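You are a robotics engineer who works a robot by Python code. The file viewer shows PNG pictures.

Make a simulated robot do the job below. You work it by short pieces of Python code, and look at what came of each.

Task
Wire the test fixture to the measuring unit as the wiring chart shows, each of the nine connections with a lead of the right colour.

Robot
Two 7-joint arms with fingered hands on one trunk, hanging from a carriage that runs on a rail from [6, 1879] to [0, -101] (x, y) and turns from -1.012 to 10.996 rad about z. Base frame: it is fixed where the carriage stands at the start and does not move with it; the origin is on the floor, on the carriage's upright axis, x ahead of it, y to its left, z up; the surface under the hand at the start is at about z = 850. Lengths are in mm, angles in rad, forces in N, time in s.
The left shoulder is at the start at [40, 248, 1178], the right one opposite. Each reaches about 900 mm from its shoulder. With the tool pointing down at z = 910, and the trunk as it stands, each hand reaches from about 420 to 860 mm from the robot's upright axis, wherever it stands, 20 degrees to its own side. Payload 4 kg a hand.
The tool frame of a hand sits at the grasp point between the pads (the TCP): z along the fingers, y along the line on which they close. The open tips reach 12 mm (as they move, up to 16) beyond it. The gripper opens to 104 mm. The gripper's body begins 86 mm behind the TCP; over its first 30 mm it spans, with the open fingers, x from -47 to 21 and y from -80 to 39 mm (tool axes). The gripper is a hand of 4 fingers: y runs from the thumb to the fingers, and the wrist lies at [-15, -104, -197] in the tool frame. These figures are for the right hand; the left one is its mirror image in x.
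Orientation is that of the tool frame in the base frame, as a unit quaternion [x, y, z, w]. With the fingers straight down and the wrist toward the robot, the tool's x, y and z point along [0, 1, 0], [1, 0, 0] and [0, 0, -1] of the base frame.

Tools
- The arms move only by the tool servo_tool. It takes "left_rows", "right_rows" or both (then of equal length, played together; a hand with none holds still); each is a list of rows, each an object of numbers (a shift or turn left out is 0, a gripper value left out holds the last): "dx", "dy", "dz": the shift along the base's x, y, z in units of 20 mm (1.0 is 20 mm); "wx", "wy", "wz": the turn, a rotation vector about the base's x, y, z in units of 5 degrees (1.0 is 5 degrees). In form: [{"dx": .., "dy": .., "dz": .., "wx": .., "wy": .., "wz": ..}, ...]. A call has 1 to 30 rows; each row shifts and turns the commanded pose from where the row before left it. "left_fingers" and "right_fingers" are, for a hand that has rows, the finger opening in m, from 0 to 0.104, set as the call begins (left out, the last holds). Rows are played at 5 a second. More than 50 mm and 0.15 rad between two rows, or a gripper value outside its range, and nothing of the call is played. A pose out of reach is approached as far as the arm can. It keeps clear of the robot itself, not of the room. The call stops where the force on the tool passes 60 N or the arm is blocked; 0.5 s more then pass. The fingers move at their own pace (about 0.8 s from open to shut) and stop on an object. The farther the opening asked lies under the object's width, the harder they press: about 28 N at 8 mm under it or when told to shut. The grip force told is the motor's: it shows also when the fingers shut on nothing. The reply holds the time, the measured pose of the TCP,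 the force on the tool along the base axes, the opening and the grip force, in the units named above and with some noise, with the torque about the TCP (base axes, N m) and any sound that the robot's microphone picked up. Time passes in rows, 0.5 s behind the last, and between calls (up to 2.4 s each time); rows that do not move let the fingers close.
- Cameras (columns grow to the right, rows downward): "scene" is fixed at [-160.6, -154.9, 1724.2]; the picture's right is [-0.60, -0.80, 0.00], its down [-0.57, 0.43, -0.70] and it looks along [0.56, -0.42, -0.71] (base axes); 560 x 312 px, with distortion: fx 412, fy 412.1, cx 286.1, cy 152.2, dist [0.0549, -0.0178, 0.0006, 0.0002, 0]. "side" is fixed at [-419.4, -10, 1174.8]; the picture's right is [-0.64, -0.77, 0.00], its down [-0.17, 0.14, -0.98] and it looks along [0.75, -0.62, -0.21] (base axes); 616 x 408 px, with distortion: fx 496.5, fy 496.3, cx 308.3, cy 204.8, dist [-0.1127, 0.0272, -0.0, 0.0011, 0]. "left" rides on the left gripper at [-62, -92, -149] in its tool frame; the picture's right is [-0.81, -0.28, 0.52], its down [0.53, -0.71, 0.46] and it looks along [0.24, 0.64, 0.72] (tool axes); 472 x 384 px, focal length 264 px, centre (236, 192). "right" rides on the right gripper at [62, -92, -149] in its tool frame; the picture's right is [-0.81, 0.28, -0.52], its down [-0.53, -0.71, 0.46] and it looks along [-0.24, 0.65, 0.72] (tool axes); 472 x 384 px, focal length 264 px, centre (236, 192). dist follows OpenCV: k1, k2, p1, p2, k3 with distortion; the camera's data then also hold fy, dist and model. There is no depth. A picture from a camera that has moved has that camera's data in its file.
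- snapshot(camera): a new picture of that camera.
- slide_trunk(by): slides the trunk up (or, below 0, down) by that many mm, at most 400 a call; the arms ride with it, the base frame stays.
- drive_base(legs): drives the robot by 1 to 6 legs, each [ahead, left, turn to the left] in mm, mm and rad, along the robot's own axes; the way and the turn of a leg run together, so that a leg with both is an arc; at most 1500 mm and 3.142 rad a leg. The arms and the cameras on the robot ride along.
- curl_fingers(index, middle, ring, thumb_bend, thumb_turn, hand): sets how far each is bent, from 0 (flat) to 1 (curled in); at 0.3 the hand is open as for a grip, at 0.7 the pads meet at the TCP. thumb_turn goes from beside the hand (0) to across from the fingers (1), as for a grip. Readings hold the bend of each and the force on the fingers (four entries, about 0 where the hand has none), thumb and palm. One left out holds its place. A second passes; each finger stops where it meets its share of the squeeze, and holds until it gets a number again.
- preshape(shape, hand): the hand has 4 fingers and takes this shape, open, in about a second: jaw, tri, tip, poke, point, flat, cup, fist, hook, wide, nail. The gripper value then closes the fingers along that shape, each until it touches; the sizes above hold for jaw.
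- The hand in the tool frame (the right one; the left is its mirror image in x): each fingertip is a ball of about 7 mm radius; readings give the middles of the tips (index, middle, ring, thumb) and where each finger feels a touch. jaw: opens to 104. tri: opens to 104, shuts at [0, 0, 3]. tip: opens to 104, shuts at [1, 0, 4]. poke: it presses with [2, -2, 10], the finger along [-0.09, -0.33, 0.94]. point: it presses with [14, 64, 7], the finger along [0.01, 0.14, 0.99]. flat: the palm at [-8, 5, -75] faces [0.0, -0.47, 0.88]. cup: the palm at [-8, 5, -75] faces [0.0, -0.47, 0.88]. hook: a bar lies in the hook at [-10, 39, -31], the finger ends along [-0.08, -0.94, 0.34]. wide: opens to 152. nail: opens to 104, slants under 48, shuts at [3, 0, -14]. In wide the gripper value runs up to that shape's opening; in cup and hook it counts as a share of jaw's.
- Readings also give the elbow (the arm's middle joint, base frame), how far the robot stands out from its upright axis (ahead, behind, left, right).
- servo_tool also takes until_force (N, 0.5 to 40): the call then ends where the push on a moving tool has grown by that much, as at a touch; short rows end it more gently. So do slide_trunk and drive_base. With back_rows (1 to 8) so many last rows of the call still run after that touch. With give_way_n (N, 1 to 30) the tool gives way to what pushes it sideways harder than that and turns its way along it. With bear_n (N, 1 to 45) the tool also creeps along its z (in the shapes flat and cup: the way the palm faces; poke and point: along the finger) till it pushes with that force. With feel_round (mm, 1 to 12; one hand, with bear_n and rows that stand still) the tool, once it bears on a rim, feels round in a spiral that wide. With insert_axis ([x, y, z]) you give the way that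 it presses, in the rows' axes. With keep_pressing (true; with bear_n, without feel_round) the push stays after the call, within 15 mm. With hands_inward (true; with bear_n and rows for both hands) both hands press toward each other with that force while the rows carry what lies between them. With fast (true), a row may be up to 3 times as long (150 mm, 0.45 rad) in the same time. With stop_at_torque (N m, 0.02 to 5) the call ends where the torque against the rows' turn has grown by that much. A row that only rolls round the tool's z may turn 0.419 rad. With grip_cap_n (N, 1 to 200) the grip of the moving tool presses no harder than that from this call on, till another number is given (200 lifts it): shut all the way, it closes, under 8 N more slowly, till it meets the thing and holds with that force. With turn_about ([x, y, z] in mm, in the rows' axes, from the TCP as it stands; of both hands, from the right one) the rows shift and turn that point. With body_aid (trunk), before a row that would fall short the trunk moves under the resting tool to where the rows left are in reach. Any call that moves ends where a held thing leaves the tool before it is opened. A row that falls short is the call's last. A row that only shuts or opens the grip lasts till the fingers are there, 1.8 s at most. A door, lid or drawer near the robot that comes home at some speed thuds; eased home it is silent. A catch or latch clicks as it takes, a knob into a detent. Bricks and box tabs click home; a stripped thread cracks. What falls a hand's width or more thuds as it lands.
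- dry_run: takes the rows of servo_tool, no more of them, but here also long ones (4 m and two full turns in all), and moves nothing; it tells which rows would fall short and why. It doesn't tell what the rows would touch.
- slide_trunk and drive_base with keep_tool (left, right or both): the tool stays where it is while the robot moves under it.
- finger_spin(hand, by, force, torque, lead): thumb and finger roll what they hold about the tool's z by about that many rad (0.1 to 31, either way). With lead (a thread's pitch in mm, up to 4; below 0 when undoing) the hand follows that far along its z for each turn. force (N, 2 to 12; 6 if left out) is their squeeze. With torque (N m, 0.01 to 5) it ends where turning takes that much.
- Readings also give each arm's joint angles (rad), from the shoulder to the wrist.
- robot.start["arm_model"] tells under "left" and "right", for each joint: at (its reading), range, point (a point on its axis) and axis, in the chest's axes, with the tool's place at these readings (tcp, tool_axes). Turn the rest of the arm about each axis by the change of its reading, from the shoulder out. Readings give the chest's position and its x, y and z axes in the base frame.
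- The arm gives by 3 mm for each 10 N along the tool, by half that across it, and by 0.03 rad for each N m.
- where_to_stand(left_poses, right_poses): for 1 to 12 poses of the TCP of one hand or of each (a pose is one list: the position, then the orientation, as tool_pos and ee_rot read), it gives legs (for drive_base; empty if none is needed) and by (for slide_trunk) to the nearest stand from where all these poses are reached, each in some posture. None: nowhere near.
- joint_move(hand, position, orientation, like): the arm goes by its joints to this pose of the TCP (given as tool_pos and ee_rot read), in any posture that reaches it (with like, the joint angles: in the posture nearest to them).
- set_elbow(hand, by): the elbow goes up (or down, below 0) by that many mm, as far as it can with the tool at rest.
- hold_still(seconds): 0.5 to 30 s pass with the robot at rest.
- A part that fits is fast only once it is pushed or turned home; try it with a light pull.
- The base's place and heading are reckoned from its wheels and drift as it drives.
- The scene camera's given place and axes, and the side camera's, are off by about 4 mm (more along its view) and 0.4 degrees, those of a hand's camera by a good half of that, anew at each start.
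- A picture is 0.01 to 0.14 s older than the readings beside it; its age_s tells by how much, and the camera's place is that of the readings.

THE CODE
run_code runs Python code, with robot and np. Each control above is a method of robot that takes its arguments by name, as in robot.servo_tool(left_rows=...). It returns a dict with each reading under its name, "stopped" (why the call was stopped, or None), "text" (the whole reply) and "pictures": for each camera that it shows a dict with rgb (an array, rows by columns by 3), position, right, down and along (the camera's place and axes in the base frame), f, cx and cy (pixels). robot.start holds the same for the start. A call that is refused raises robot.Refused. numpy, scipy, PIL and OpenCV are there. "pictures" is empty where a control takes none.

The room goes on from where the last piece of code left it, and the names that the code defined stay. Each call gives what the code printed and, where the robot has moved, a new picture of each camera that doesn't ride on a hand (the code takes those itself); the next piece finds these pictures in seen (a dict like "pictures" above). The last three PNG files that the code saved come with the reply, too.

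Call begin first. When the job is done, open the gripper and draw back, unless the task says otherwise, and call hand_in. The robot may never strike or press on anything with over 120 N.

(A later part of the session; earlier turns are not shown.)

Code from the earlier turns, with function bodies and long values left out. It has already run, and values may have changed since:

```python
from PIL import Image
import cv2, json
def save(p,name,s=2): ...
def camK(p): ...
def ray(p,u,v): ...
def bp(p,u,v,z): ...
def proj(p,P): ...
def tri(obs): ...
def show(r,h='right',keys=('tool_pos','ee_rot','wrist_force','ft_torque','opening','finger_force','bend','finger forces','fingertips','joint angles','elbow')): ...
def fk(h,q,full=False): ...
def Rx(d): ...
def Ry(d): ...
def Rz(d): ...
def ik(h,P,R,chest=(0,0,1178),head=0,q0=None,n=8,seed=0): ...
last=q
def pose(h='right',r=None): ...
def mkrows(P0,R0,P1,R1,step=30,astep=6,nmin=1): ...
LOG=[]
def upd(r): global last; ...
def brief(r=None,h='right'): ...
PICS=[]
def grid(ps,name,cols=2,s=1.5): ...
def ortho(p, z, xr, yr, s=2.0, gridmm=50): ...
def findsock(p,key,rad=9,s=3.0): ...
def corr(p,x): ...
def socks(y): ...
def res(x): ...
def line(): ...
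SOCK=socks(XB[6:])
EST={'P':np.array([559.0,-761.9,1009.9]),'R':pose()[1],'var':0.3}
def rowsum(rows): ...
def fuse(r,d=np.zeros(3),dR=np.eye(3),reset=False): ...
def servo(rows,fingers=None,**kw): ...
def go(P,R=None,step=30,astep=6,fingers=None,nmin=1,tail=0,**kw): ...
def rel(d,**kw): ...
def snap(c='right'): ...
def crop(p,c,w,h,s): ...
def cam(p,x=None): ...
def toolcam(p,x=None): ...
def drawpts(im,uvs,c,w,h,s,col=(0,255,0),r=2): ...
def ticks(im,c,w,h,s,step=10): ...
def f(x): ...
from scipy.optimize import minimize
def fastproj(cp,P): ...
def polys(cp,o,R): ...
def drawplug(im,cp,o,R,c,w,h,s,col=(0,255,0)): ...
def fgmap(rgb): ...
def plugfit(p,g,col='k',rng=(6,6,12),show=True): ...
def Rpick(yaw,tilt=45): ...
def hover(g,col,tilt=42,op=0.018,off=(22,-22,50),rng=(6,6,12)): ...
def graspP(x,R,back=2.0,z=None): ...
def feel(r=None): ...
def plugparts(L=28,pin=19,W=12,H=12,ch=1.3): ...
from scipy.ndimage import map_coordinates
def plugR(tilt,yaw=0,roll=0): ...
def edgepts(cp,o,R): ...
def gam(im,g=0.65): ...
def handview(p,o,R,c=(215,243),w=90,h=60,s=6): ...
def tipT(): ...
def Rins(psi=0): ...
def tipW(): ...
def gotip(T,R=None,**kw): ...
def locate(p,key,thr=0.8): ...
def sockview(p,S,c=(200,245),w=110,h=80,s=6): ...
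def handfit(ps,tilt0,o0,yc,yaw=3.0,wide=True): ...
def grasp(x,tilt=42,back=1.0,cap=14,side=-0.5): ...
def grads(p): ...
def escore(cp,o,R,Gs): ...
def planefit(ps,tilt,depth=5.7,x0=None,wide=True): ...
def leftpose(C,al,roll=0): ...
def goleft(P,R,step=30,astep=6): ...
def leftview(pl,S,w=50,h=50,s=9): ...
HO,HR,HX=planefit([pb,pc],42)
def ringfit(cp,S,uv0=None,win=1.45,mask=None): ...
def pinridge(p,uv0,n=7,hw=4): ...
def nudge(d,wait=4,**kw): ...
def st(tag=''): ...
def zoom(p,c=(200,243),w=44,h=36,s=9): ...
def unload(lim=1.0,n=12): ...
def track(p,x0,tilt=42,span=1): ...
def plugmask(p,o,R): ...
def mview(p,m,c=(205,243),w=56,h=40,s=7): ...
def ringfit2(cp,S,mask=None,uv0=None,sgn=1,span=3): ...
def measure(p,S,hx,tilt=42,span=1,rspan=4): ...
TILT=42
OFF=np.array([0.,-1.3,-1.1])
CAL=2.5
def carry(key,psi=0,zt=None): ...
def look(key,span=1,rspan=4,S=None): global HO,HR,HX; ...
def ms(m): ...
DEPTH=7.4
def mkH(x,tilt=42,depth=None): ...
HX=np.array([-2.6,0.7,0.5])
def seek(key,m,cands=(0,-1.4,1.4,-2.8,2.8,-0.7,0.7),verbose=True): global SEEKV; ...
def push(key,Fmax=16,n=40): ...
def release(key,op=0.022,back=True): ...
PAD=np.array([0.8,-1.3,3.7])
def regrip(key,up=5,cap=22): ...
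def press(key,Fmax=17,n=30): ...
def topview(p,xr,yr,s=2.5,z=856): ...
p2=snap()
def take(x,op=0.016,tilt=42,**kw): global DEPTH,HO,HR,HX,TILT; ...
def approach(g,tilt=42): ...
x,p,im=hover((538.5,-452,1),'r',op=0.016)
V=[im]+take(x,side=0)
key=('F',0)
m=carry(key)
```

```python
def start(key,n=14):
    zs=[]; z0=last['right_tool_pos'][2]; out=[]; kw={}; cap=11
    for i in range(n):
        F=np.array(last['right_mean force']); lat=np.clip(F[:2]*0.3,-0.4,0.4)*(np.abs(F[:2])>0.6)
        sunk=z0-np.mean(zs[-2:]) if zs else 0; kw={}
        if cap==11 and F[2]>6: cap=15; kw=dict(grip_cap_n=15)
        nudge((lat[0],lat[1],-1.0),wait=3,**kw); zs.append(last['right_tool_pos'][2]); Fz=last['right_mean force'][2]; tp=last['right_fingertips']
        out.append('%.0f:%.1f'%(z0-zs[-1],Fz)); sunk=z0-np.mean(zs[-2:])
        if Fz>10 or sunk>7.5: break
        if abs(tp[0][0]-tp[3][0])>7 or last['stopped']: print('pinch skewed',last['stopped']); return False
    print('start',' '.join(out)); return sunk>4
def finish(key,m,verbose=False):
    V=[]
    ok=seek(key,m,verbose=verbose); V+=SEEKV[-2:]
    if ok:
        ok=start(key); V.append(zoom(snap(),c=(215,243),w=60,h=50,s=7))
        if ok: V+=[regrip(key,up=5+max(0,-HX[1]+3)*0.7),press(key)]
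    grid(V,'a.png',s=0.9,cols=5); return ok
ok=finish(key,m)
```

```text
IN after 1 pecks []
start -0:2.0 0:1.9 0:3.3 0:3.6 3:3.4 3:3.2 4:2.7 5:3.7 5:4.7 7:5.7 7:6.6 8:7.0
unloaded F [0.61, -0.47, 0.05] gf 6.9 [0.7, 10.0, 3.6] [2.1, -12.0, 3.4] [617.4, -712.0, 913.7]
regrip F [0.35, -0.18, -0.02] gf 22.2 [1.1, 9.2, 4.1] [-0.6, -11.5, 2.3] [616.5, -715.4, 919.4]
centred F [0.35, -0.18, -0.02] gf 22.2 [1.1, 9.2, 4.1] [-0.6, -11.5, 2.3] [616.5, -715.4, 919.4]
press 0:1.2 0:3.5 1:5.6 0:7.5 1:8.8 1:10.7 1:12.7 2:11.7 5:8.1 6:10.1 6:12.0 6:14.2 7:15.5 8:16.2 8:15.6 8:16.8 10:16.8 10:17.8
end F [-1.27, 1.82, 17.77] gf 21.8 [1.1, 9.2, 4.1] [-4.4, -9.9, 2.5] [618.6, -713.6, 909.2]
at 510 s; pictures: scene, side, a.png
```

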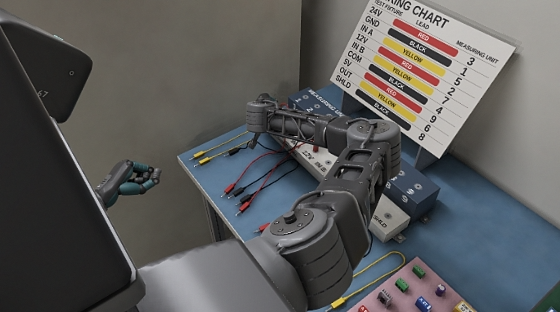

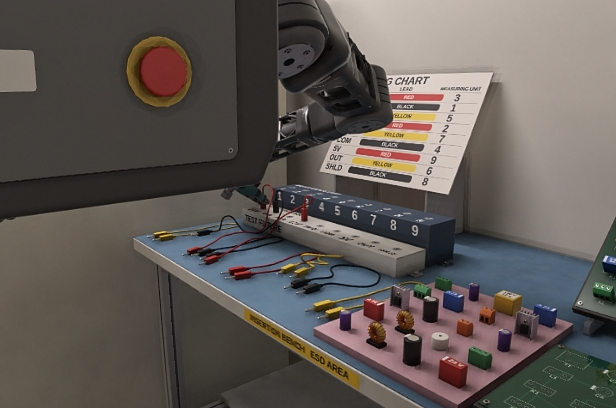

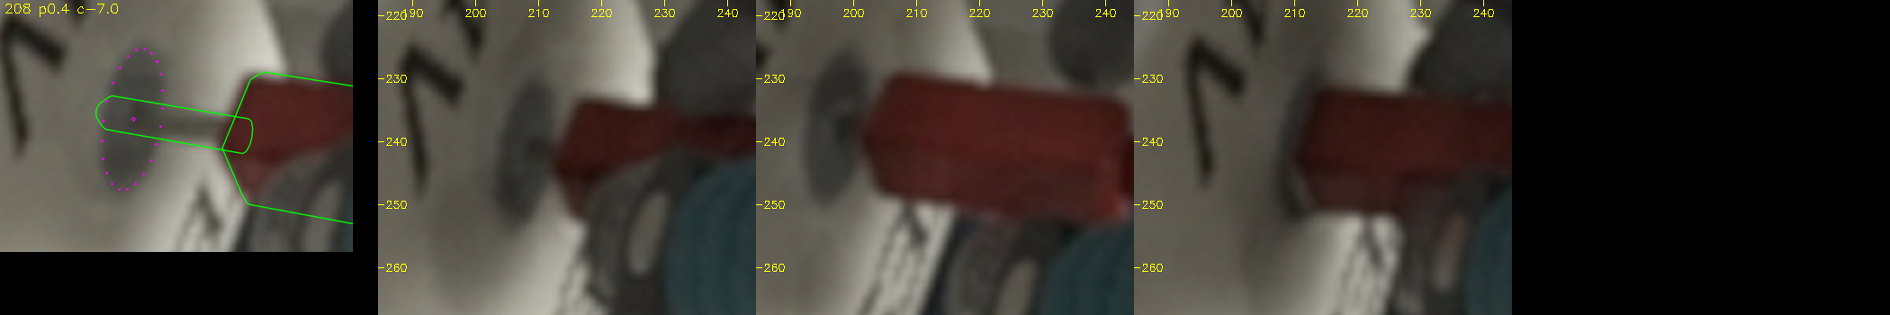

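```python
def press(key,Fmax=16,n=30):
    z0=last['right_tool_pos'][2]; out=[]
    for i in range(n):
        F=np.array(last['right_mean force']); lat=np.clip(F[:2]*0.3,-0.5,0.5)*(np.abs(F[:2])>0.7)
        nudge((lat[0],lat[1],-1.2),wait=3); z=last['right_tool_pos'][2]; Fz=last['right_mean force'][2]; tp=last['right_fingertips']
        out.append('%.0f:%.1f'%(z0-z,Fz))
        if Fz>Fmax: break
        if abs(tp[0][0]-tp[3][0])>6 or last['stopped']: print('pinch skewed',last['stopped']); break
        if z<SOCK[key][2]+13: print('low'); break
    print('press',' '.join(out)); st('end')
    return zoom(snap(),c=(215,243),w=60,h=50,s=7)
V=release(key)
go((560,-740,1030),Rpick(0,-5),tail=2); brief(); pa=snap()
go((520,-690,1000),Rpick(0,-48),tail=2); pb=snap(); pl=snap('left')
def around(p,X,w=140,h=110,s=4.5):
    cp=cam(p) if p['cam']=='right' else p; c=proj(cp,X)[0].round(); return ticks(gam(crop(p,c,w,h,s),0.8),c,w,h,s)
X=SOCK[('F',2)]+[0,10,20]
grid([around(pa,X,200,160,3),around(pb,X,200,160,3),around(pl,X,100,80,6)],'a.png',s=1,cols=3)
```

```text
unloaded F [6.01, -2.85, 0.35] gf 22.4 [0.9, 10.6, 4.2] [-3.9, -9.6, 1.3] [616.8, -714.1, 911.8]
back F None gf 0.0 [-0.1, 18.3, 4.2] [0.7, -19.7, 2.9] [612.5, -658.7, 988.2]
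right P [ 559.1 -740.2 1029.5] z-axis [ 0.   -0.09 -1.  ] F [-0.3, 0.15, 0.25] op 23.3 gf 0.0 elb [112.1, -656.1, 1231.7] q [ 1.05  1.43 -1.04  1.3   1.52 -0.91 -0.18] stop None
at 529 s; pictures: scene, side, a.png
```

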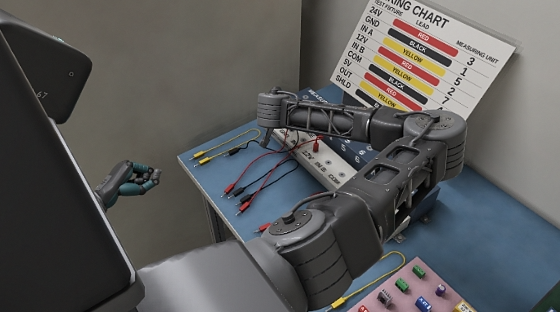

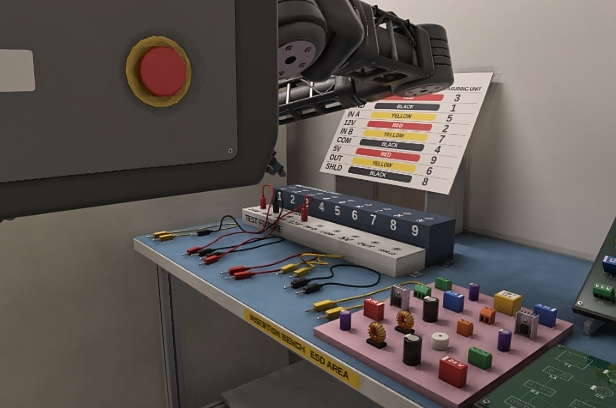

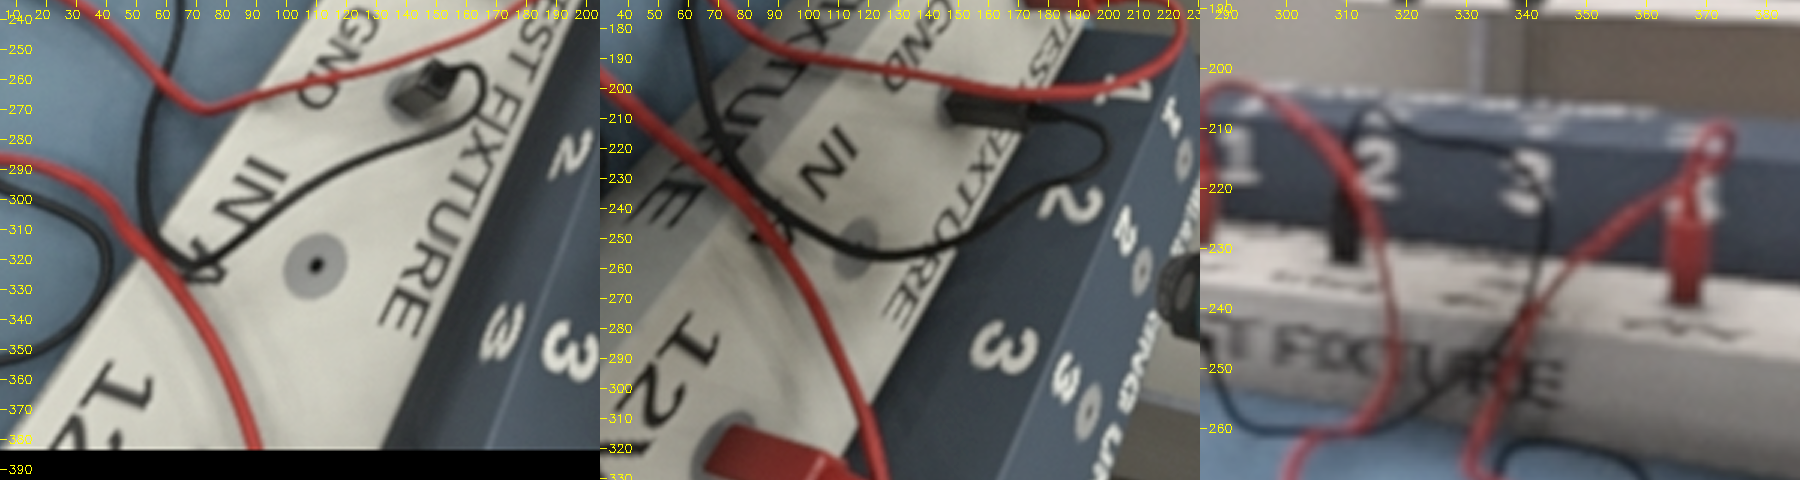

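```python
go((560,-580,1020),Rpick(0,0)); approach((637,-455,0))
x,p,im=hover((637,-455,0),'y',op=0.016)
V=[im]+take(x,side=0)
key=('F',2); m=carry(key,zt=985); print(ms(m)); V.append(mview(m['p'],m,c=(200,243),w=80,h=51))
grid(V,'a.png',s=0.8,cols=4); grid([m['p'],snap('left')],'b.png',s=1.5)
```

```text
right P [ 662.7 -477.1  907.8] z-axis [ 0.    0.67 -0.74] F [0.2, 0.06, 0.02] op 16.0 gf 0.0 elb [216.3, -579.0, 1116.3] q [ 0.84  0.91 -0.89  0.99  2.04 -0.82 -0.19] stop None
plug [ 629.32 -453.59    0.9 ] 1057
STOPPED stopped in row 12 (right hand): the force on the tool changed by as much as was asked; the commanded pose now lies on the row's line, as far along as the tool got
touch [ 628.4 -458.4  862.6] [0.0, 0.1, 1.4]
  ff [0.1, 0.1, 0.0, 0.0, 0.9, 0.0] tips [1.8, 14.7, 4.4] [-0.7, -15.5, 2.8] touch [None, None, None, [-6.2, -18.2, 10.8]] tq [-0.02, -0.02, -0.01] bend [0.63, 0.93, 0.95, 0.64, 1.0] {}
grip 11.9 5.2 [-0.23, -0.08, 0.31]
  ff [3.9, 0.1, 0.0, 0.1, 3.9, 0.0] tips [0.6, 10.8, 4.2] [0.7, -11.7, 2.0] touch [[0.3, 6.7, 4.4], None, None, [1.5, -5.8, 2.1]] tq [-0.02, 0.0, 0.0] bend [0.67, 1.0, 1.0, 0.65, 1.0] {}
  ff [4.0, 0.0, 0.1, 0.1, 4.0, 0.1] tips [0.6, 10.8, 4.2] [1.3, -12.0, 3.1] touch [[0.4, 5.7, 4.0], None, None, [0.1, -5.6, 2.9]] tq [-0.02, -0.01, -0.03] bend [0.67, 1.0, 1.0, 0.66, 1.0] {}
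  planefit [-0.42  4.16  0.09] score 0.675 tip [24.54 -0.47 29.77]
DEPTH 5.7
right P [ 503.6 -708.6  939.3] z-axis [-0.   -0.74 -0.67] F [-0.02, 0.32, -0.06] op 8.1 gf 4.7 elb [86.7, -658.9, 1219.4] q [ 0.78  1.49 -1.19  1.83  0.27 -1.02  0.63] stop None
  ff [3.8, 0.0, 0.0, 0.1, 3.8, 0.0] tips [1.8, 9.7, 4.2] [1.2, -13.6, 2.9] touch [[0.6, 5.9, 4.2], None, None, [1.6, -6.7, 3.5]] tq [0.02, -0.01, -0.01] bend [0.66, 1.0, 1.0, 0.66, 1.0] {}
perp -6.32 along -5.9 h 13.1 cal 20.5 q 0.50 e 0.13 F [-0.0, 0.3, -0.1] hx [-2.7, 4.4, 8.1]
at 553 s; pictures: scene, side, a.png, b.png
```

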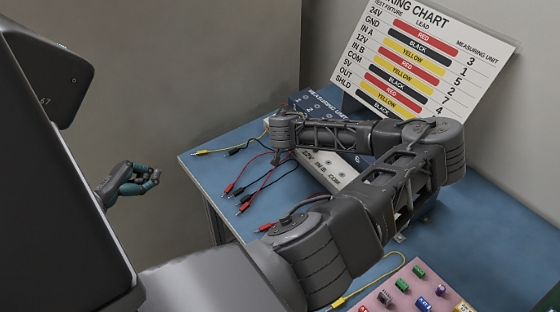

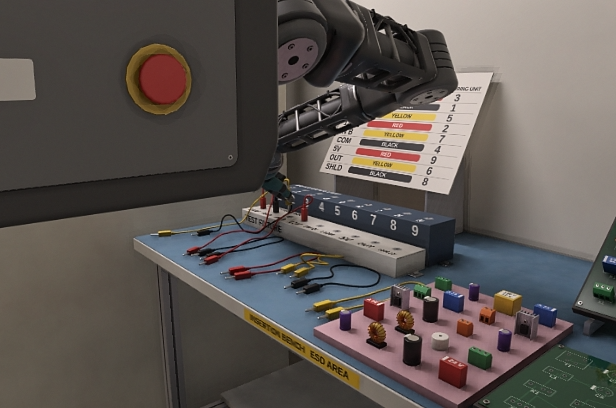

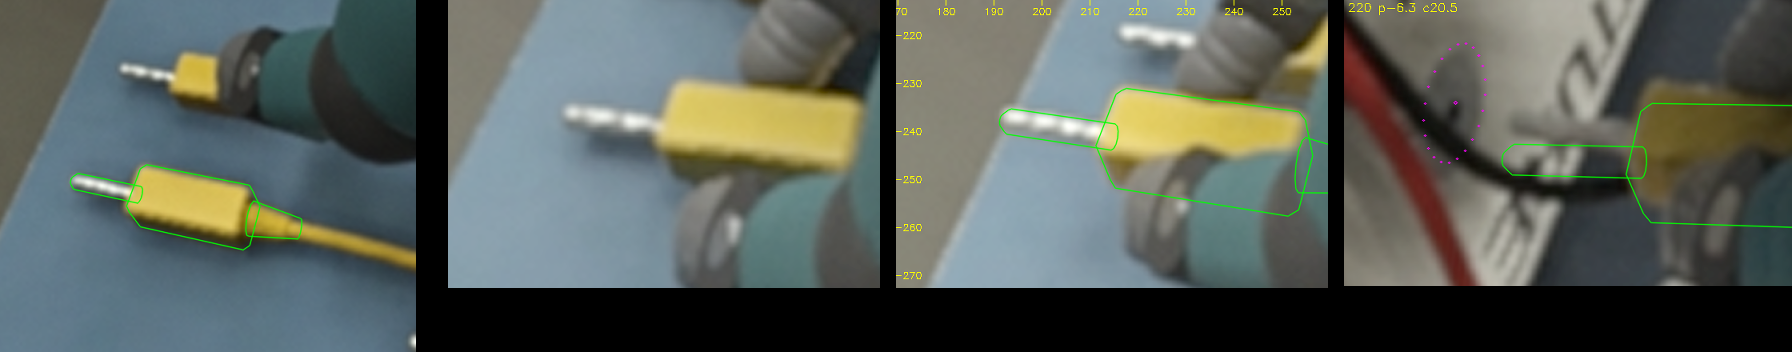

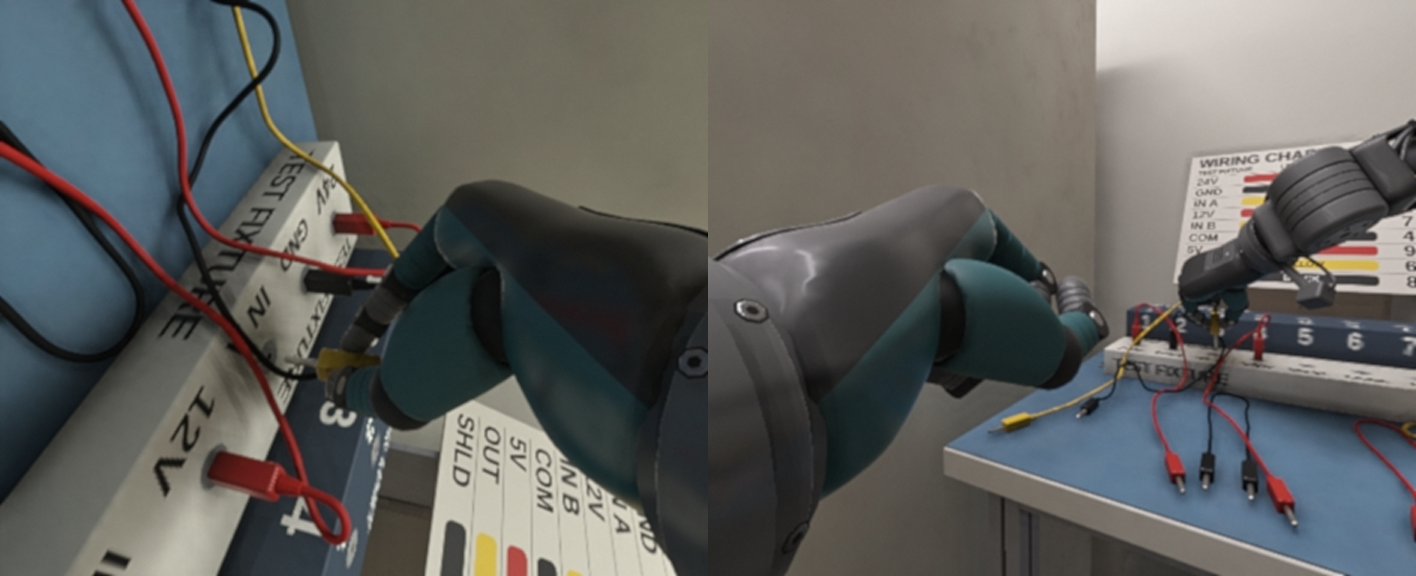

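```python
HX=np.array([-0.6,4.2,0.3]); HO,HR=mkH(HX)
S=SOCK[key]+OFF; V=[]
for psi,h in [(0,6),(-20,6),(-35,6)]:
    gotip(S+[0,0,h],Rins(psi),astep=3,tail=3); p=snap(); V.append(zoom(p,c=(200,243),w=90,h=80,s=6)); brief()
grid(V,'a.png',s=1,cols=3); Image.fromarray(around(snap('left'),S,100,80,7)).save('b.png')
```

```text
right P [ 503.  -708.9  935. ] z-axis [-0.   -0.74 -0.67] F [-0.32, 0.4, 0.11] op 8.1 gf 4.7 elb [87.6, -658.6, 1213.8] q [ 0.77  1.48 -1.19  1.82  0.26 -1.02  0.64] stop None
right P [ 505.4 -708.7  933.6] z-axis [-0.25 -0.7  -0.67] F [0.06, 0.14, 0.03] op 9.0 gf 5.0 elb [130.9, -644.9, 1187.1] q [ 0.89  1.31 -1.24  1.7   0.32 -1.36  0.73] stop None
right P [ 507.1 -712.6  933.5] z-axis [-0.42 -0.61 -0.67] F [0.33, 0.2, -0.39] op 5.0 gf 5.0 elb [169.2, -625.1, 1165.9] q [ 0.93  1.17 -1.2   1.53  0.35 -1.58  0.79] stop None
at 558 s; pictures: scene, side, a.png, b.png
```

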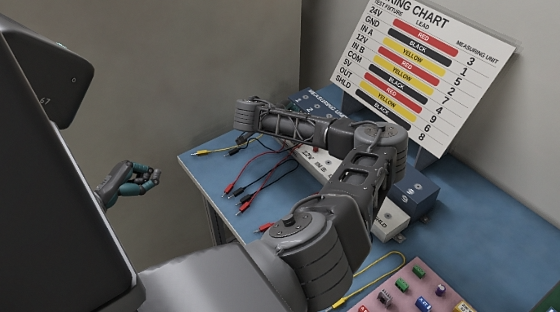

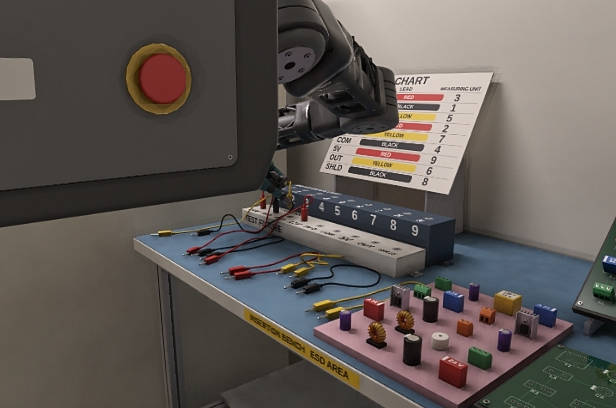

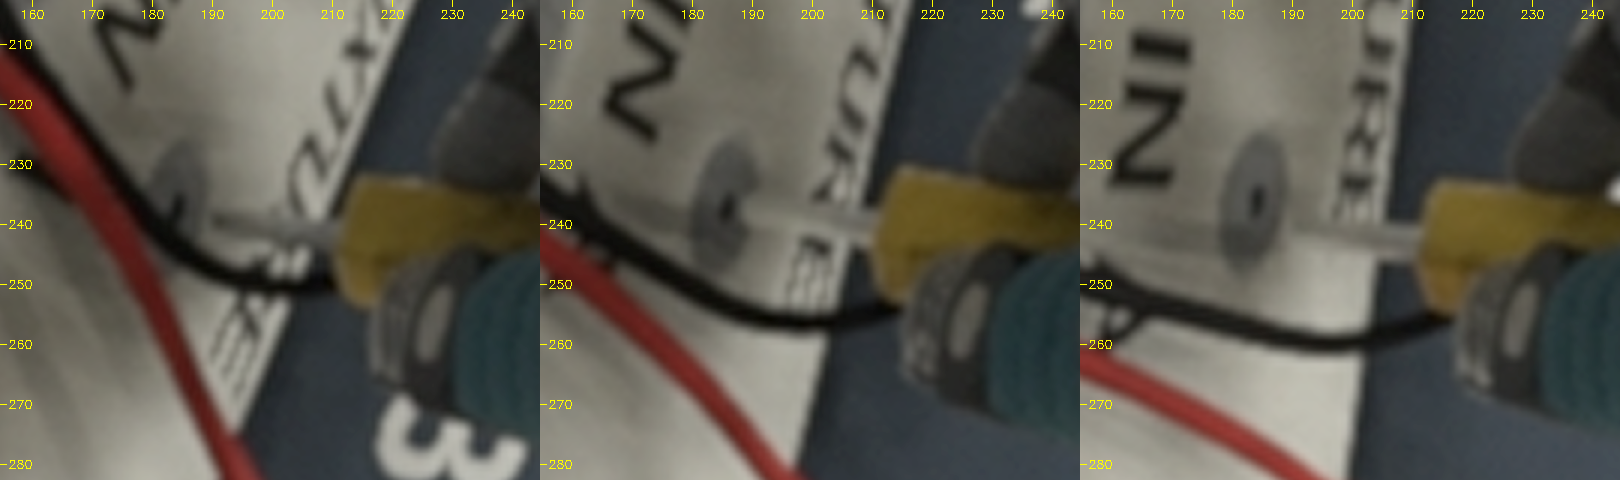

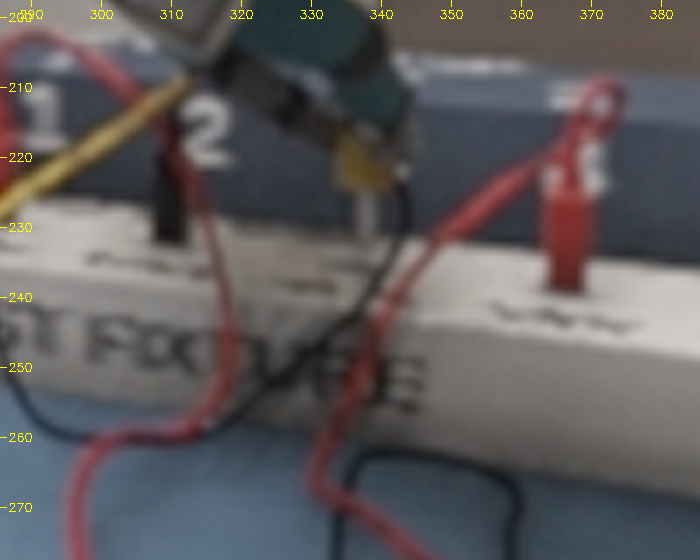

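```python
gotip(S+[0,0,9],Rins(-23),astep=3,tail=5); m=look(key,span=1.5,rspan=6); print(ms(m)); V=[mview(m['p'],m)]
ok=m['q']>0.48 and seek(key,m,verbose=True); V+=SEEKV[-3:]
if ok: ok=start(key); V.append(zoom(snap(),c=(215,243),w=60,h=50,s=7))
grid(V,'a.png',s=0.9,cols=5); Image.fromarray(around(snap('left'),S,100,80,6)).save('b.png')
```

```text
perp -2.52 along 0.2 h 9.3 cal 19.0 q 0.48 e 0.11 F [0.1, 0.2, -0.1] hx [-1.9, 5.1, 1.4]
at 560 s; pictures: scene, side, a.png, b.png
```

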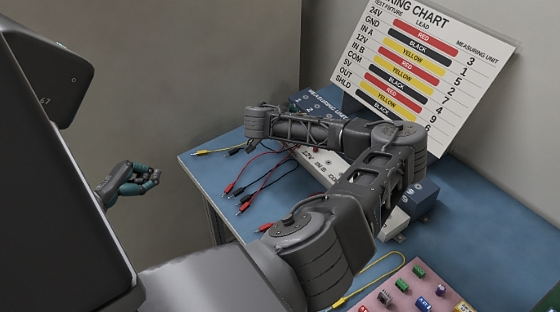

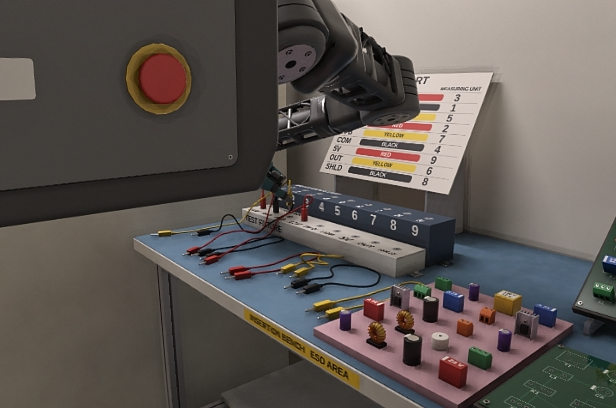

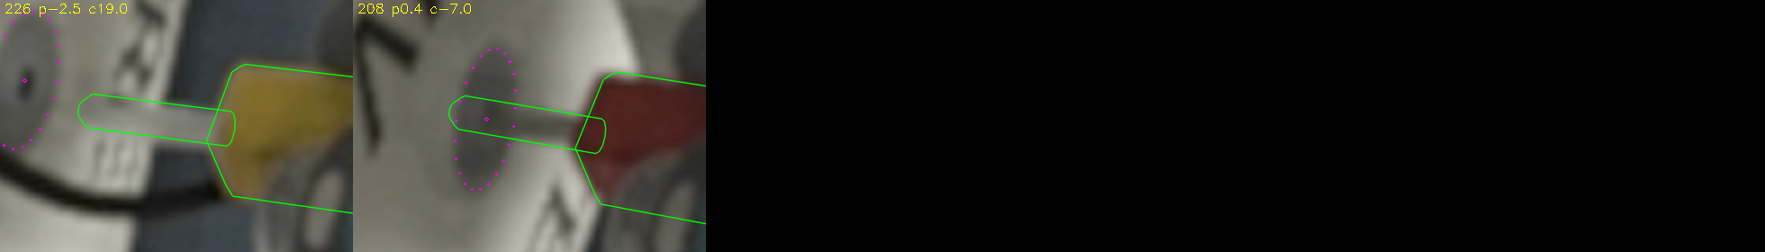

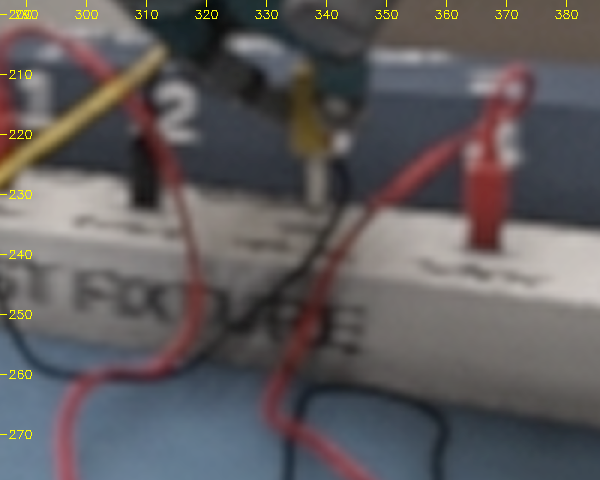

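```python
ok=seek(key,m,verbose=True); V=SEEKV[-3:]
if ok: ok=start(key); V.append(zoom(snap(),c=(215,243),w=60,h=50,s=7))
grid(V,'a.png',s=0.9,cols=5); Image.fromarray(around(snap('left'),S,100,80,6)).save('b.png')
```

```text
0 13 perp -4.51 along 1.6 h 2.0 cal 5.6 q 0.43 e 0.11 F [0.3, 0.2, -0.1] hx [-1.8, 5.1, 1.6]
    0 14 perp 3.26 along 2.7 h 0.1 cal 2.9 q 0.36 e 0.13 F [-0.1, 0.1, -0.4] hx [-1.7, 6.4, -1.1]
    0 15 perp -5.27 along 0.0 h 0.2 cal 0.5 q 0.41 e 0.13 F [-0.3, 0.2, -0.3] hx [-1.5, 6.3, 4.7]
    0 16 perp 1.65 along 0.2 h 1.1 cal 2.5 q 0.42 e 0.13 F [0.2, -0.1, -0.0] hx [-1.5, 5.2, 5.0]
    0 17 perp 0.14 along 0.1 h 0.8 cal 1.7 q 0.37 e 0.13 F [-0.0, -0.2, -0.2] hx [-2.0, 5.3, 4.4]
    0 18 perp 0.71 along -1.1 h 0.9 cal 0.7 q 0.38 e 0.13 F [-0.1, 0.3, 0.1] hx [-2.0, 4.6, 4.3]
    0 19 perp 0.73 along -0.5 h 0.6 cal 0.7 q 0.38 e 0.14 F [0.1, 0.2, -0.4] hx [-2.0, 4.8, 4.4]
    0 20 perp -0.52 along 1.8 h -0.3 cal 1.2 q 0.42 e 0.13 F [0.0, 0.2, 0.4] hx [-1.7, 5.5, 3.5]
    0 21 perp 1.19 along 1.8 h -0.2 cal 1.3 q 0.38 e 0.13 F [0.4, 0.2, -0.4] hx [-1.6, 4.8, 1.9]
    0 22 perp -0.02 along 1.2 h -0.0 cal 1.1 q 0.42 e 0.13 F [0.4, 0.2, -0.1] hx [-1.6, 4.4, 1.8]
    0 23 perp 0.01 along 2.5 h -0.6 cal 1.2 q 0.42 e 0.13 F [-0.2, 0.3, -0.2] hx [-1.5, 4.5, 1.9]
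    0 24 perp -0.87 along 2.0 h -0.7 cal 0.6 q 0.42 e 0.12 F [0.2, 0.6, 0.7] hx [-1.7, 3.9, 2.0]
    0 25 perp 0.08 along 2.2 h -0.6 cal 0.9 q 0.43 e 0.13 F [0.2, -0.1, 1.7] hx [-1.7, 3.3, 2.8]
no contact?
Traceback (most recent call last):
  File "code70", line 4, in <module>
    grid(V,'a.png',s=0.9,cols=5); Image.fromarray(around(snap('left'),S,100,80,6)).save('b.png')
    ~~~~^^^^^^^^^^^^^^^^^^^^^^^^
  File "code6", line 9, in grid
    H=max(i.shape[0] for i in ims);W=max(i.shape[1] for i in ims)
ValueError: max() iterable argument is empty
at 590 s; pictures: scene, side
```

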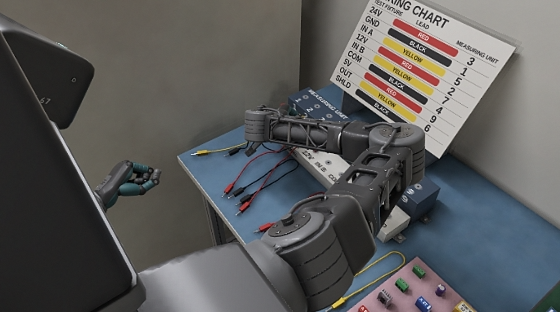

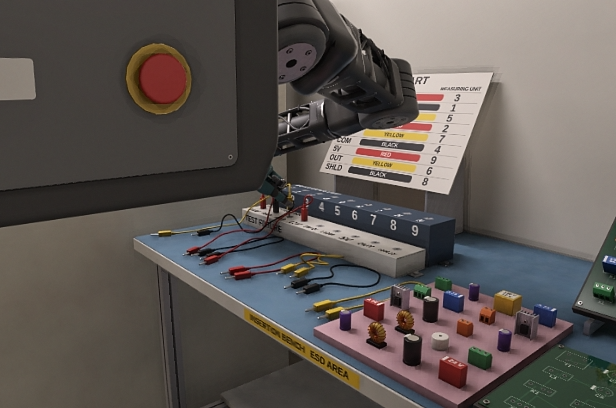

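```python
fr=[q for q in PICS if q['cam']=='right'][-26:]
for q in fr[::1][:16]: print(q['id'],q['P'],q['tips'][0],q['tips'][3])
grid([zoom(q,c=(205,240),w=60,h=46,s=5) for q in fr[2:14]+fr[-6:]],'a.png',s=1,cols=6)
```

```text
228 [ 509.16 -710.98  931.69] [ 1.4 10.4  4.4] [  0.4 -12.2   2.8]
229 [ 509.16 -710.98  931.09] [ 1.4 10.4  4.4] [  0.4 -12.2   2.8]
230 [ 506.18 -711.14  931.11] [ 1.4 10.4  4.4] [  0.4 -12.2   2.8]
231 [ 509.31 -710.9   931.3 ] [ 1.4 10.4  4.4] [  0.4 -12.2   2.8]
232 [ 506.46 -711.15  930.88] [ 1.4 10.4  4.4] [  0.4 -12.2   2.8]
233 [ 509.32 -711.04  930.65] [ 1.4 10.4  4.4] [  0.4 -12.2   2.8]
234 [ 506.25 -711.42  930.46] [ 1.4 10.4  4.4] [  0.4 -12.2   2.8]
235 [ 505.52 -711.5   930.31] [ 1.4 10.4  4.4] [  0.4 -12.2   2.8]
236 [ 508.96 -710.95  930.11] [ 1.4 10.4  4.4] [  0.4 -12.2   2.8]
237 [ 506.19 -711.26  929.84] [ 1.4 10.4  4.4] [  0.4 -12.2   2.8]
238 [ 510.03 -710.99  930.08] [ 1.4 10.4  4.4] [  0.4 -12.2   2.8]
239 [ 508.59 -711.14  929.93] [ 1.4 10.4  4.4] [  0.4 -12.2   2.8]
240 [ 507.11 -711.34  929.66] [ 1.4 10.4  4.4] [  0.4 -12.2   2.8]
241 [ 504.36 -711.76  929.56] [ 1.4 10.4  4.4] [  0.4 -12.2   2.8]
242 [ 507.96 -711.18  929.05] [ 1.4 10.4  4.4] [  0.4 -12.2   2.8]
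243 [ 505.28 -711.44  928.93] [ 1.4 10.4  4.4] [  0.4 -12.2   2.8]
at 590 s; pictures: a.png
```

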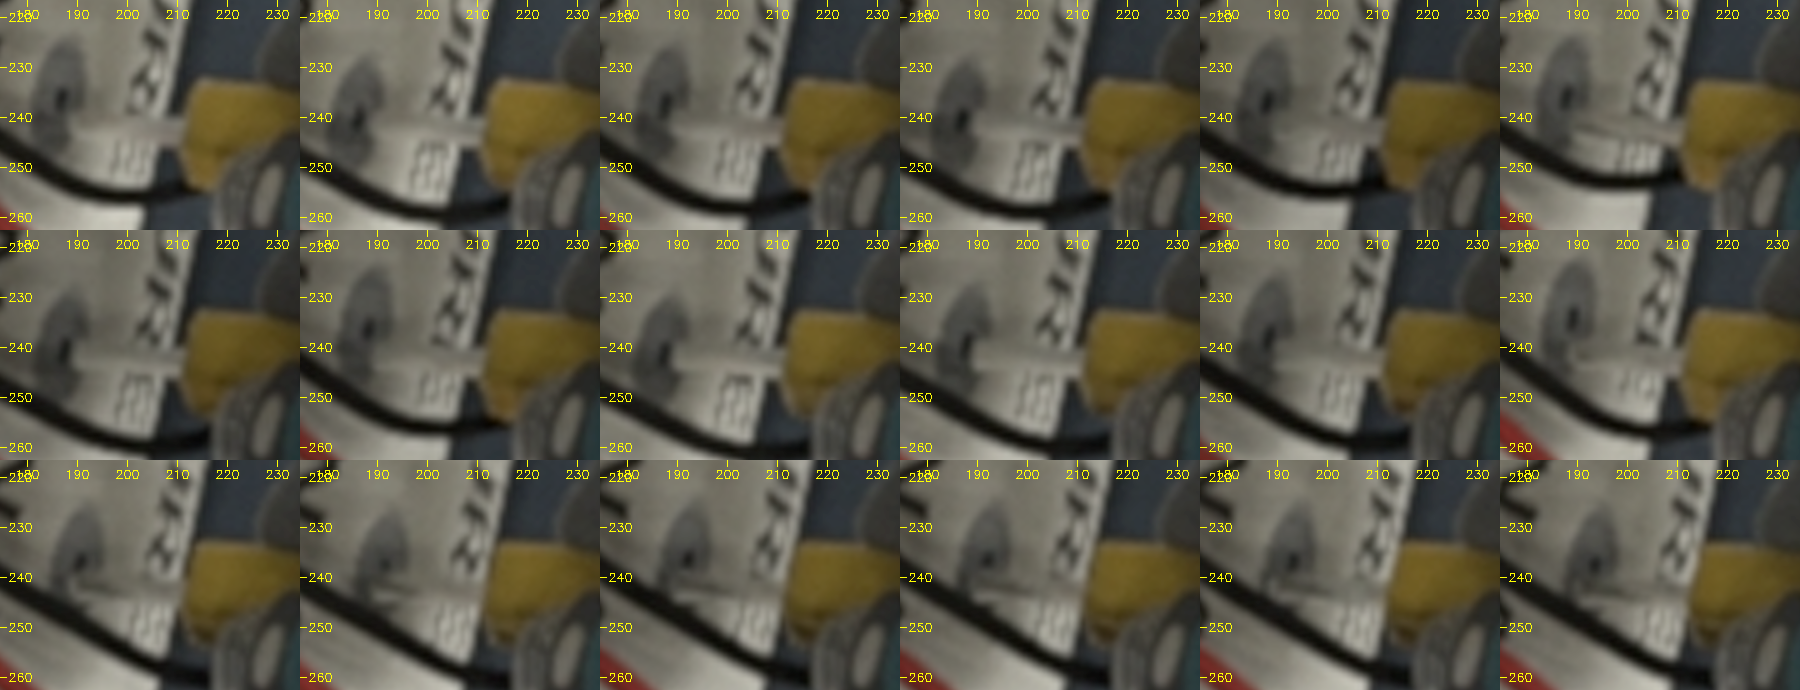

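```python
nudge((0,0,5))
def cablemask(p,c,isF):
    f=p['rgb'].astype(np.float32); g=f.mean(2); u,v=int(c[0]),int(c[1]); ref=np.median(g[max(0,v-20):v+20,max(0,u-14):u+8])
    sat=(f[...,0]-f[...,2])/(f[...,0]+f[...,2]+10)>0.27
    dark=(g<0.33*ref) if isF else (g<0.45*ref)
    n,lab,stt,_=cv2.connectedComponentsWithStats(dark.astype(np.uint8)); big=np.isin(lab,np.where(stt[:,4]>25)[0])&dark
    return cv2.dilate((sat|big).astype(np.uint8),cv2.getStructuringElement(cv2.MORPH_ELLIPSE,(7,7)))==0
def ringfit2(cp,S,mask=None,uv0=None,sgn=1,span=3):
    c=fastproj(cp,S[None])[0]; t=np.linspace(0,2*np.pi,72,endpoint=False)
    g=np.log(cv2.GaussianBlur(cp['rgb'].astype(np.float32).mean(2),(0,0),0.5)+5)
    gx=cv2.Sobel(g,cv2.CV_32F,1,0)/8; gy=cv2.Sobel(g,cv2.CV_32F,0,1)/8
    cm=cablemask(cp,c,sgn>0); pm=np.ones(g.shape,bool) if mask is None else mask; mk=(cm&pm).astype(np.float32)
    def ell(r):
        E=fastproj(cp,S+r*np.stack([np.cos(t),np.sin(t),0*t],1))-c; T=np.roll(E,-1,0)-np.roll(E,1,0); L=np.linalg.norm(T,axis=1)
        N=np.stack([T[:,1],-T[:,0]],1)/L[:,None]; N*=np.sign((N*E).sum(1))[:,None]; return E,N,L**0.5
    E,N,L=ell(8.3); Eh,Nh,Lh=ell(2.3); Eh=Eh+Nh*0.4+[0.3,0]; uv=c.copy() if uv0 is None else np.array(uv0,float)
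    mc=lambda A,Q,o=3:map_coordinates(A,[Q[:,1],Q[:,0]],order=o,prefilter=False)
    def sc(x,ok):
        Q=E+x; d=sgn*(mc(gx,Q)*N[:,0]+mc(gy,Q)*N[:,1]); Q=Eh+x; dh=mc(gx,Q)*Nh[:,0]+mc(gy,Q)*Nh[:,1]
        a=(np.clip(d,-0.02,0.25)*L*ok[0]).sum()/((L*ok[0]).sum()+0.15*L.sum())
        b=(np.clip(dh,-0.02,0.25)*ok[1]).sum()/(ok[1].sum()+0.5*len(t))
        return -(a+0.5*b)
    okf=lambda x:(mc(mk,E+x,0),mc(mk,Eh+x,0))
    G=[uv+[a,b] for a in np.arange(-span,span+.1,1) for b in np.arange(-span-2,span+2.1,1)]
    uv=min(G,key=lambda x:sc(x,okf(x))); ok=okf(uv)
    r=minimize(sc,uv,args=(ok,),method='Nelder-Mead',options=dict(initial_simplex=np.vstack([uv,uv+np.eye(2)*.5]),xatol=.02,fatol=1e-6))
    return r.x,-r.fun
V=[]
for q in fr[2:14:2]+fr[-8::2]:
    mm=measure(q,S,(-1.8,5.0,2)); V.append(mview(q,mm,c=(200,240),w=52,h=44)); print(q['id'],mm['uv'],round(mm['perp'],1),round(mm['e'],2),mm['hx'])
grid(V,'a.png',s=1,cols=5)
```

```text
230 [186.49 236.34] -3.6 0.16 [-1.68  5.18  4.22]
232 [187.27 237.74] -2.7 0.15 [-1.77  5.02  4.12]
234 [187.58 237.3 ] -3.0 0.15 [-1.75  4.94  4.08]
236 [187.03 241.17] 0.3 0.16 [-1.82  4.94  3.2 ]
238 [187.07 241.45] 0.0 0.15 [-1.85  4.89  4.06]
240 [187.98 237.73] -0.1 0.14 [-1.47  4.89 -0.51]
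246 [190.89 239.98] -1.7 0.11 [-2.03  4.62  4.31]
248 [190.05 238.29] -1.5 0.13 [-1.77  5.82  2.04]
250 [191.61 237.81] -1.7 0.14 [-1.67  4.4   1.69]
252 [192.54 238.18] -1.8 0.14 [-1.71  3.9   2.03]
at 591 s; pictures: scene, side, a.png
```

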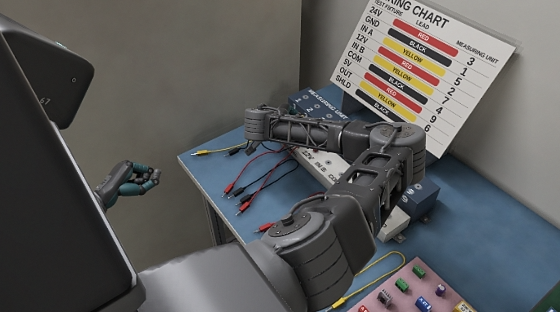

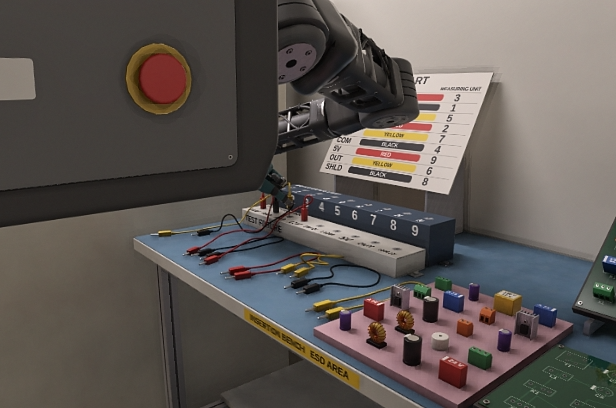

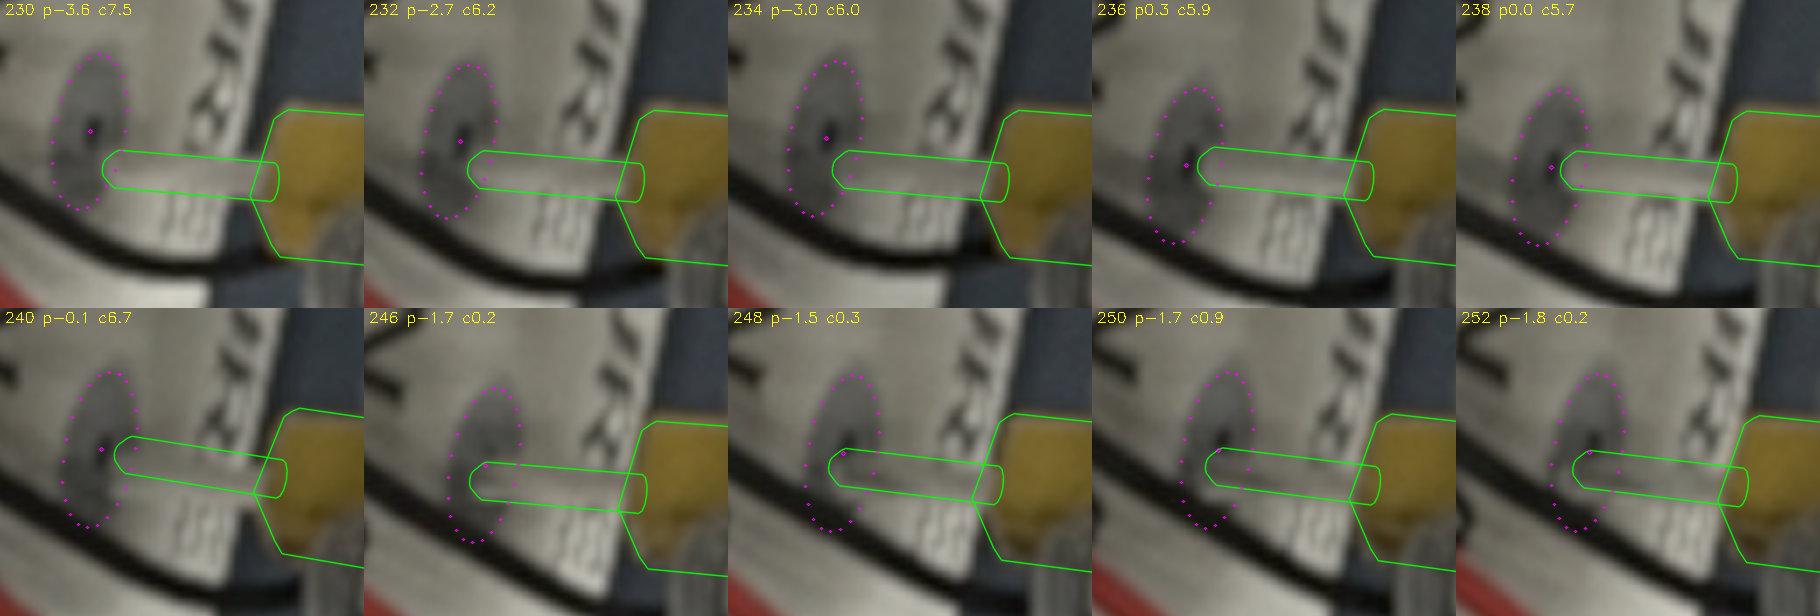

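```python
def track(p,x0,tilt=42,span=1):
    cp=toolcam(p); Gs=[grads(p)]; x0=np.array(x0,float); w=0.012 if span<=1 else 0.002/span**2
    sc=lambda x:-escore(cp,*mkH(x,tilt),Gs)+min(0.06,w*np.sum(((x-x0)/[1,1.5,2.5])**2))
    G=[x0+[a,b,t] for a in(-span,0,span) for b in(-span,0,span) for t in span*np.array([-5,-2.5,0,2.5,5])]
    best=None
    for x in sorted(G,key=sc)[:2]:
        r=minimize(sc,x,method='Nelder-Mead',options=dict(initial_simplex=np.vstack([x,x+np.diag([.5,.5,1.5])]),xatol=.05,fatol=2e-4))
        if best is None or r.fun<best.fun: best=r
    return best.x,-best.fun
def seek(key,m,n=6,verbose=True):
    global SEEKV,TR
    SEEKV=[]; S=SOCK[key]+OFF; TR=[]
    d=-m['perp']*m['n']+0.5*np.clip(CAL-m['along'],-5,5)*m['a']; d[2]=-(m['h']-4.0); nudge(d)
    tried=[]
    for k in range(n):
        cals=[]
        for i in range(34):
            m=look(key); Fz=m['F'][2]; TR.append(m)
            if verbose and (Fz>0.7 or m['cal']<6): print('   ',k,i,ms(m))
            if m['cal']<-6.5 and Fz<3.5: print('IN after',k+1,'pecks',tried); SEEKV.append(mview(m['p'],m)); return True
            if Fz>0.7: cals.append(m['cal'])
            if Fz>(2.6 if m['cal']>-2 else 3.5): break
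            d=np.zeros(3); free=Fz<0.7 and m['cal']>0.5 and not cals
            if free and abs(m['perp'])>0.25: d=-np.clip(0.7*m['perp'],-1.8,1.8)*m['n']
            d[2]=-0.1 if (free and abs(m['perp'])>0.6 and m['cal']<9) else (-1.0 if m['cal']>10 else -0.6)
            nudge(d)
        else: print('loop ran out'); SEEKV.append(mview(m['p'],m)); nudge((0,0,5)); return False
        SEEKV.append(mview(m['p'],m)); c=float(np.median(cals)); tried.append((round(m['perp'],1),round(c,1))); print('  blocked',tried[-1],EST['P'])
        if m['q']<0.33 or abs(m['hx'][2])>14: print('tracking poor'); nudge((0,0,6)); return False
        good=[t[1] for t in tried if abs(t[0])<0.8]
        tg=min(CAL+np.arange(-4,4.1,0.1),key=lambda a:(a-CAL)**2/2/1.5**2-sum(np.log(1-0.85*np.exp(-(a-g)**2/2/0.75**2)) for g in good))
        nudge((0,0,4.5),wait=2); d=np.clip(tg-c,-4,4)*m['a']-0.7*m['perp']*m['n']; nudge(d,wait=5)
    return False
gotip(S+[0,0,13],Rins(-25),astep=3,tail=5); HX=np.array([-1.8,5.0,3]); m=look(key,span=1.5,rspan=6); print(ms(m)); V=[mview(m['p'],m)]
ok=seek(key,m,verbose=False); V+=SEEKV[-3:]
print([ (round(t['perp'],1),round(t['cal'],1),round(t['F'][2],1)) for t in TR])
if ok: ok=start(key); V.append(zoom(snap(),c=(215,243),w=60,h=50,s=7))
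grid(V,'a.png',s=0.9,cols=5); Image.fromarray(around(snap('left'),S,100,80,6)).save('b.png')
```

```text
perp -1.42 along 1.1 h 14.0 cal 31.4 q 0.58 e 0.16 F [0.0, 0.3, -0.2] hx [-2.0, 3.6, 4.2]
  blocked (1.8, -0.8) [ 511.2  -710.97  923.25]
  blocked (2.8, -5.0) [ 508.66 -714.29  917.61]
  blocked (-6.4, -2.6) [ 507.27 -718.61  919.13]
  blocked (1.3, 5.6) [ 512.24 -722.1   922.52]
  blocked (0.9, -2.6) [ 509.1  -719.68  919.38]
  blocked (0.2, -3.4) [ 507.91 -723.81  917.08]
[(-0.4, 8.0, np.float64(0.0)), (-0.4, 8.3, np.float64(-0.0)), (0.9, 6.0, np.float64(-0.1)), (-0.5, 6.1, np.float64(-0.2)), (-1.4, 5.4, np.float64(0.1)), (-0.3, 5.1, np.float64(0.0)), (-0.5, 4.7, np.float64(-0.4)), (-0.7, 3.2, np.float64(0.1)), (1.7, 0.1, np.float64(-0.1)), (1.8, 0.0, np.float64(-0.3)), (1.9, -1.2, np.float64(0.1)), (1.9, -0.9, np.float64(0.7)), (2.0, -0.7, np.float64(1.5)), (2.0, -0.8, np.float64(2.1)), (1.8, -0.9, np.float64(3.1)), (1.4, 7.6, np.float64(-0.2)), (0.5, 11.3, np.float64(-0.5)), (0.4, 8.5, np.float64(0.2)), (-0.0, 6.4, np.float64(-0.3)), (-0.2, 6.3, np.float64(-0.1)), (-0.4, 4.7, np.float64(-0.3)), (-0.4, 4.9, np.float64(-0.1)), (0.2, 2.7, np.float64(0.4)), (1.9, -0.7, np.float64(0.7)), (1.9, -0.5, np.float64(1.1)), (1.3, -1.5, np.float64(-0.1)), (1.7, -0.9, np.float64(0.1)), (2.7, -2.7, np.float64(0.0)), (3.6, -3.9, np.float64(0.6)), (3.5, -5.0, np.float64(1.0)), (3.6, -4.7, np.float64(2.4)), (2.5, -5.4, np.float64(2.2)), (2.8, -5.4, np.float64(4.2)), (-3.3, 0.0, np.float64(-0.3)), (-5.5, -1.8, np.float64(-0.1)), (-6.7, -2.8, np.float64(1.2)), (-6.1, -2.3, np.float64(2.1)), (-6.5, -2.6, np.float64(2.0)), (-6.4, -2.5, np.float64(3.8)), (1.3, 5.6, np.float64(0.7)), (1.1, 5.2, np.float64(2.0)), (1.3, 5.6, np.float64(2.6)), (2.6, 10.2, np.float64(0.1)), (1.6, 10.4, np.float64(-0.4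)), (0.4, 7.4, np.float64(0.2)), (-0.3, 8.3, np.float64(0.1)), (0.3, 7.8, np.float64(-0.1)), (-1.6, 1.0, np.float64(-0.2)), (-0.3, 0.8, np.float64(0.1)), (-0.1, -3.7, np.float64(-0.2)), (-0.0, -3.0, np.float64(-0.1)), (-0.5, -4.9, np.float64(0.0)), (-1.1, -5.4, np.float64(1.0)), (-1.7, -4.7, np.float64(1.2)), (1.1, -0.5, np.float64(1.7)), (0.9, -0.5, np.float64(4.1)), (0.8, 8.0, np.float64(0.4)), (0.6, 8.0, np.float64(0.3)), (-0.2, 6.1, np.float64(1.3)), (-0.6, 1.6, np.float64(0.6)), (0.6, 2.0, np.float64(0.1)), (0.8, 1.0, np.float64(0.5)), (2.2, 2.5, np.float64(0.2)), (2.8, -0.2, np.float64(1.2)), (3.5, -0.4, np.float64(2.2)), (0.0, -3.4, np.float64(1.2)), (0.0, -3.7, np.float64(2.1)), (0.2, -4.1, np.float64(2.5)), (0.2, -4.5, np.float64(3.6))]
at 682 s; pictures: scene, side, a.png, b.png
```

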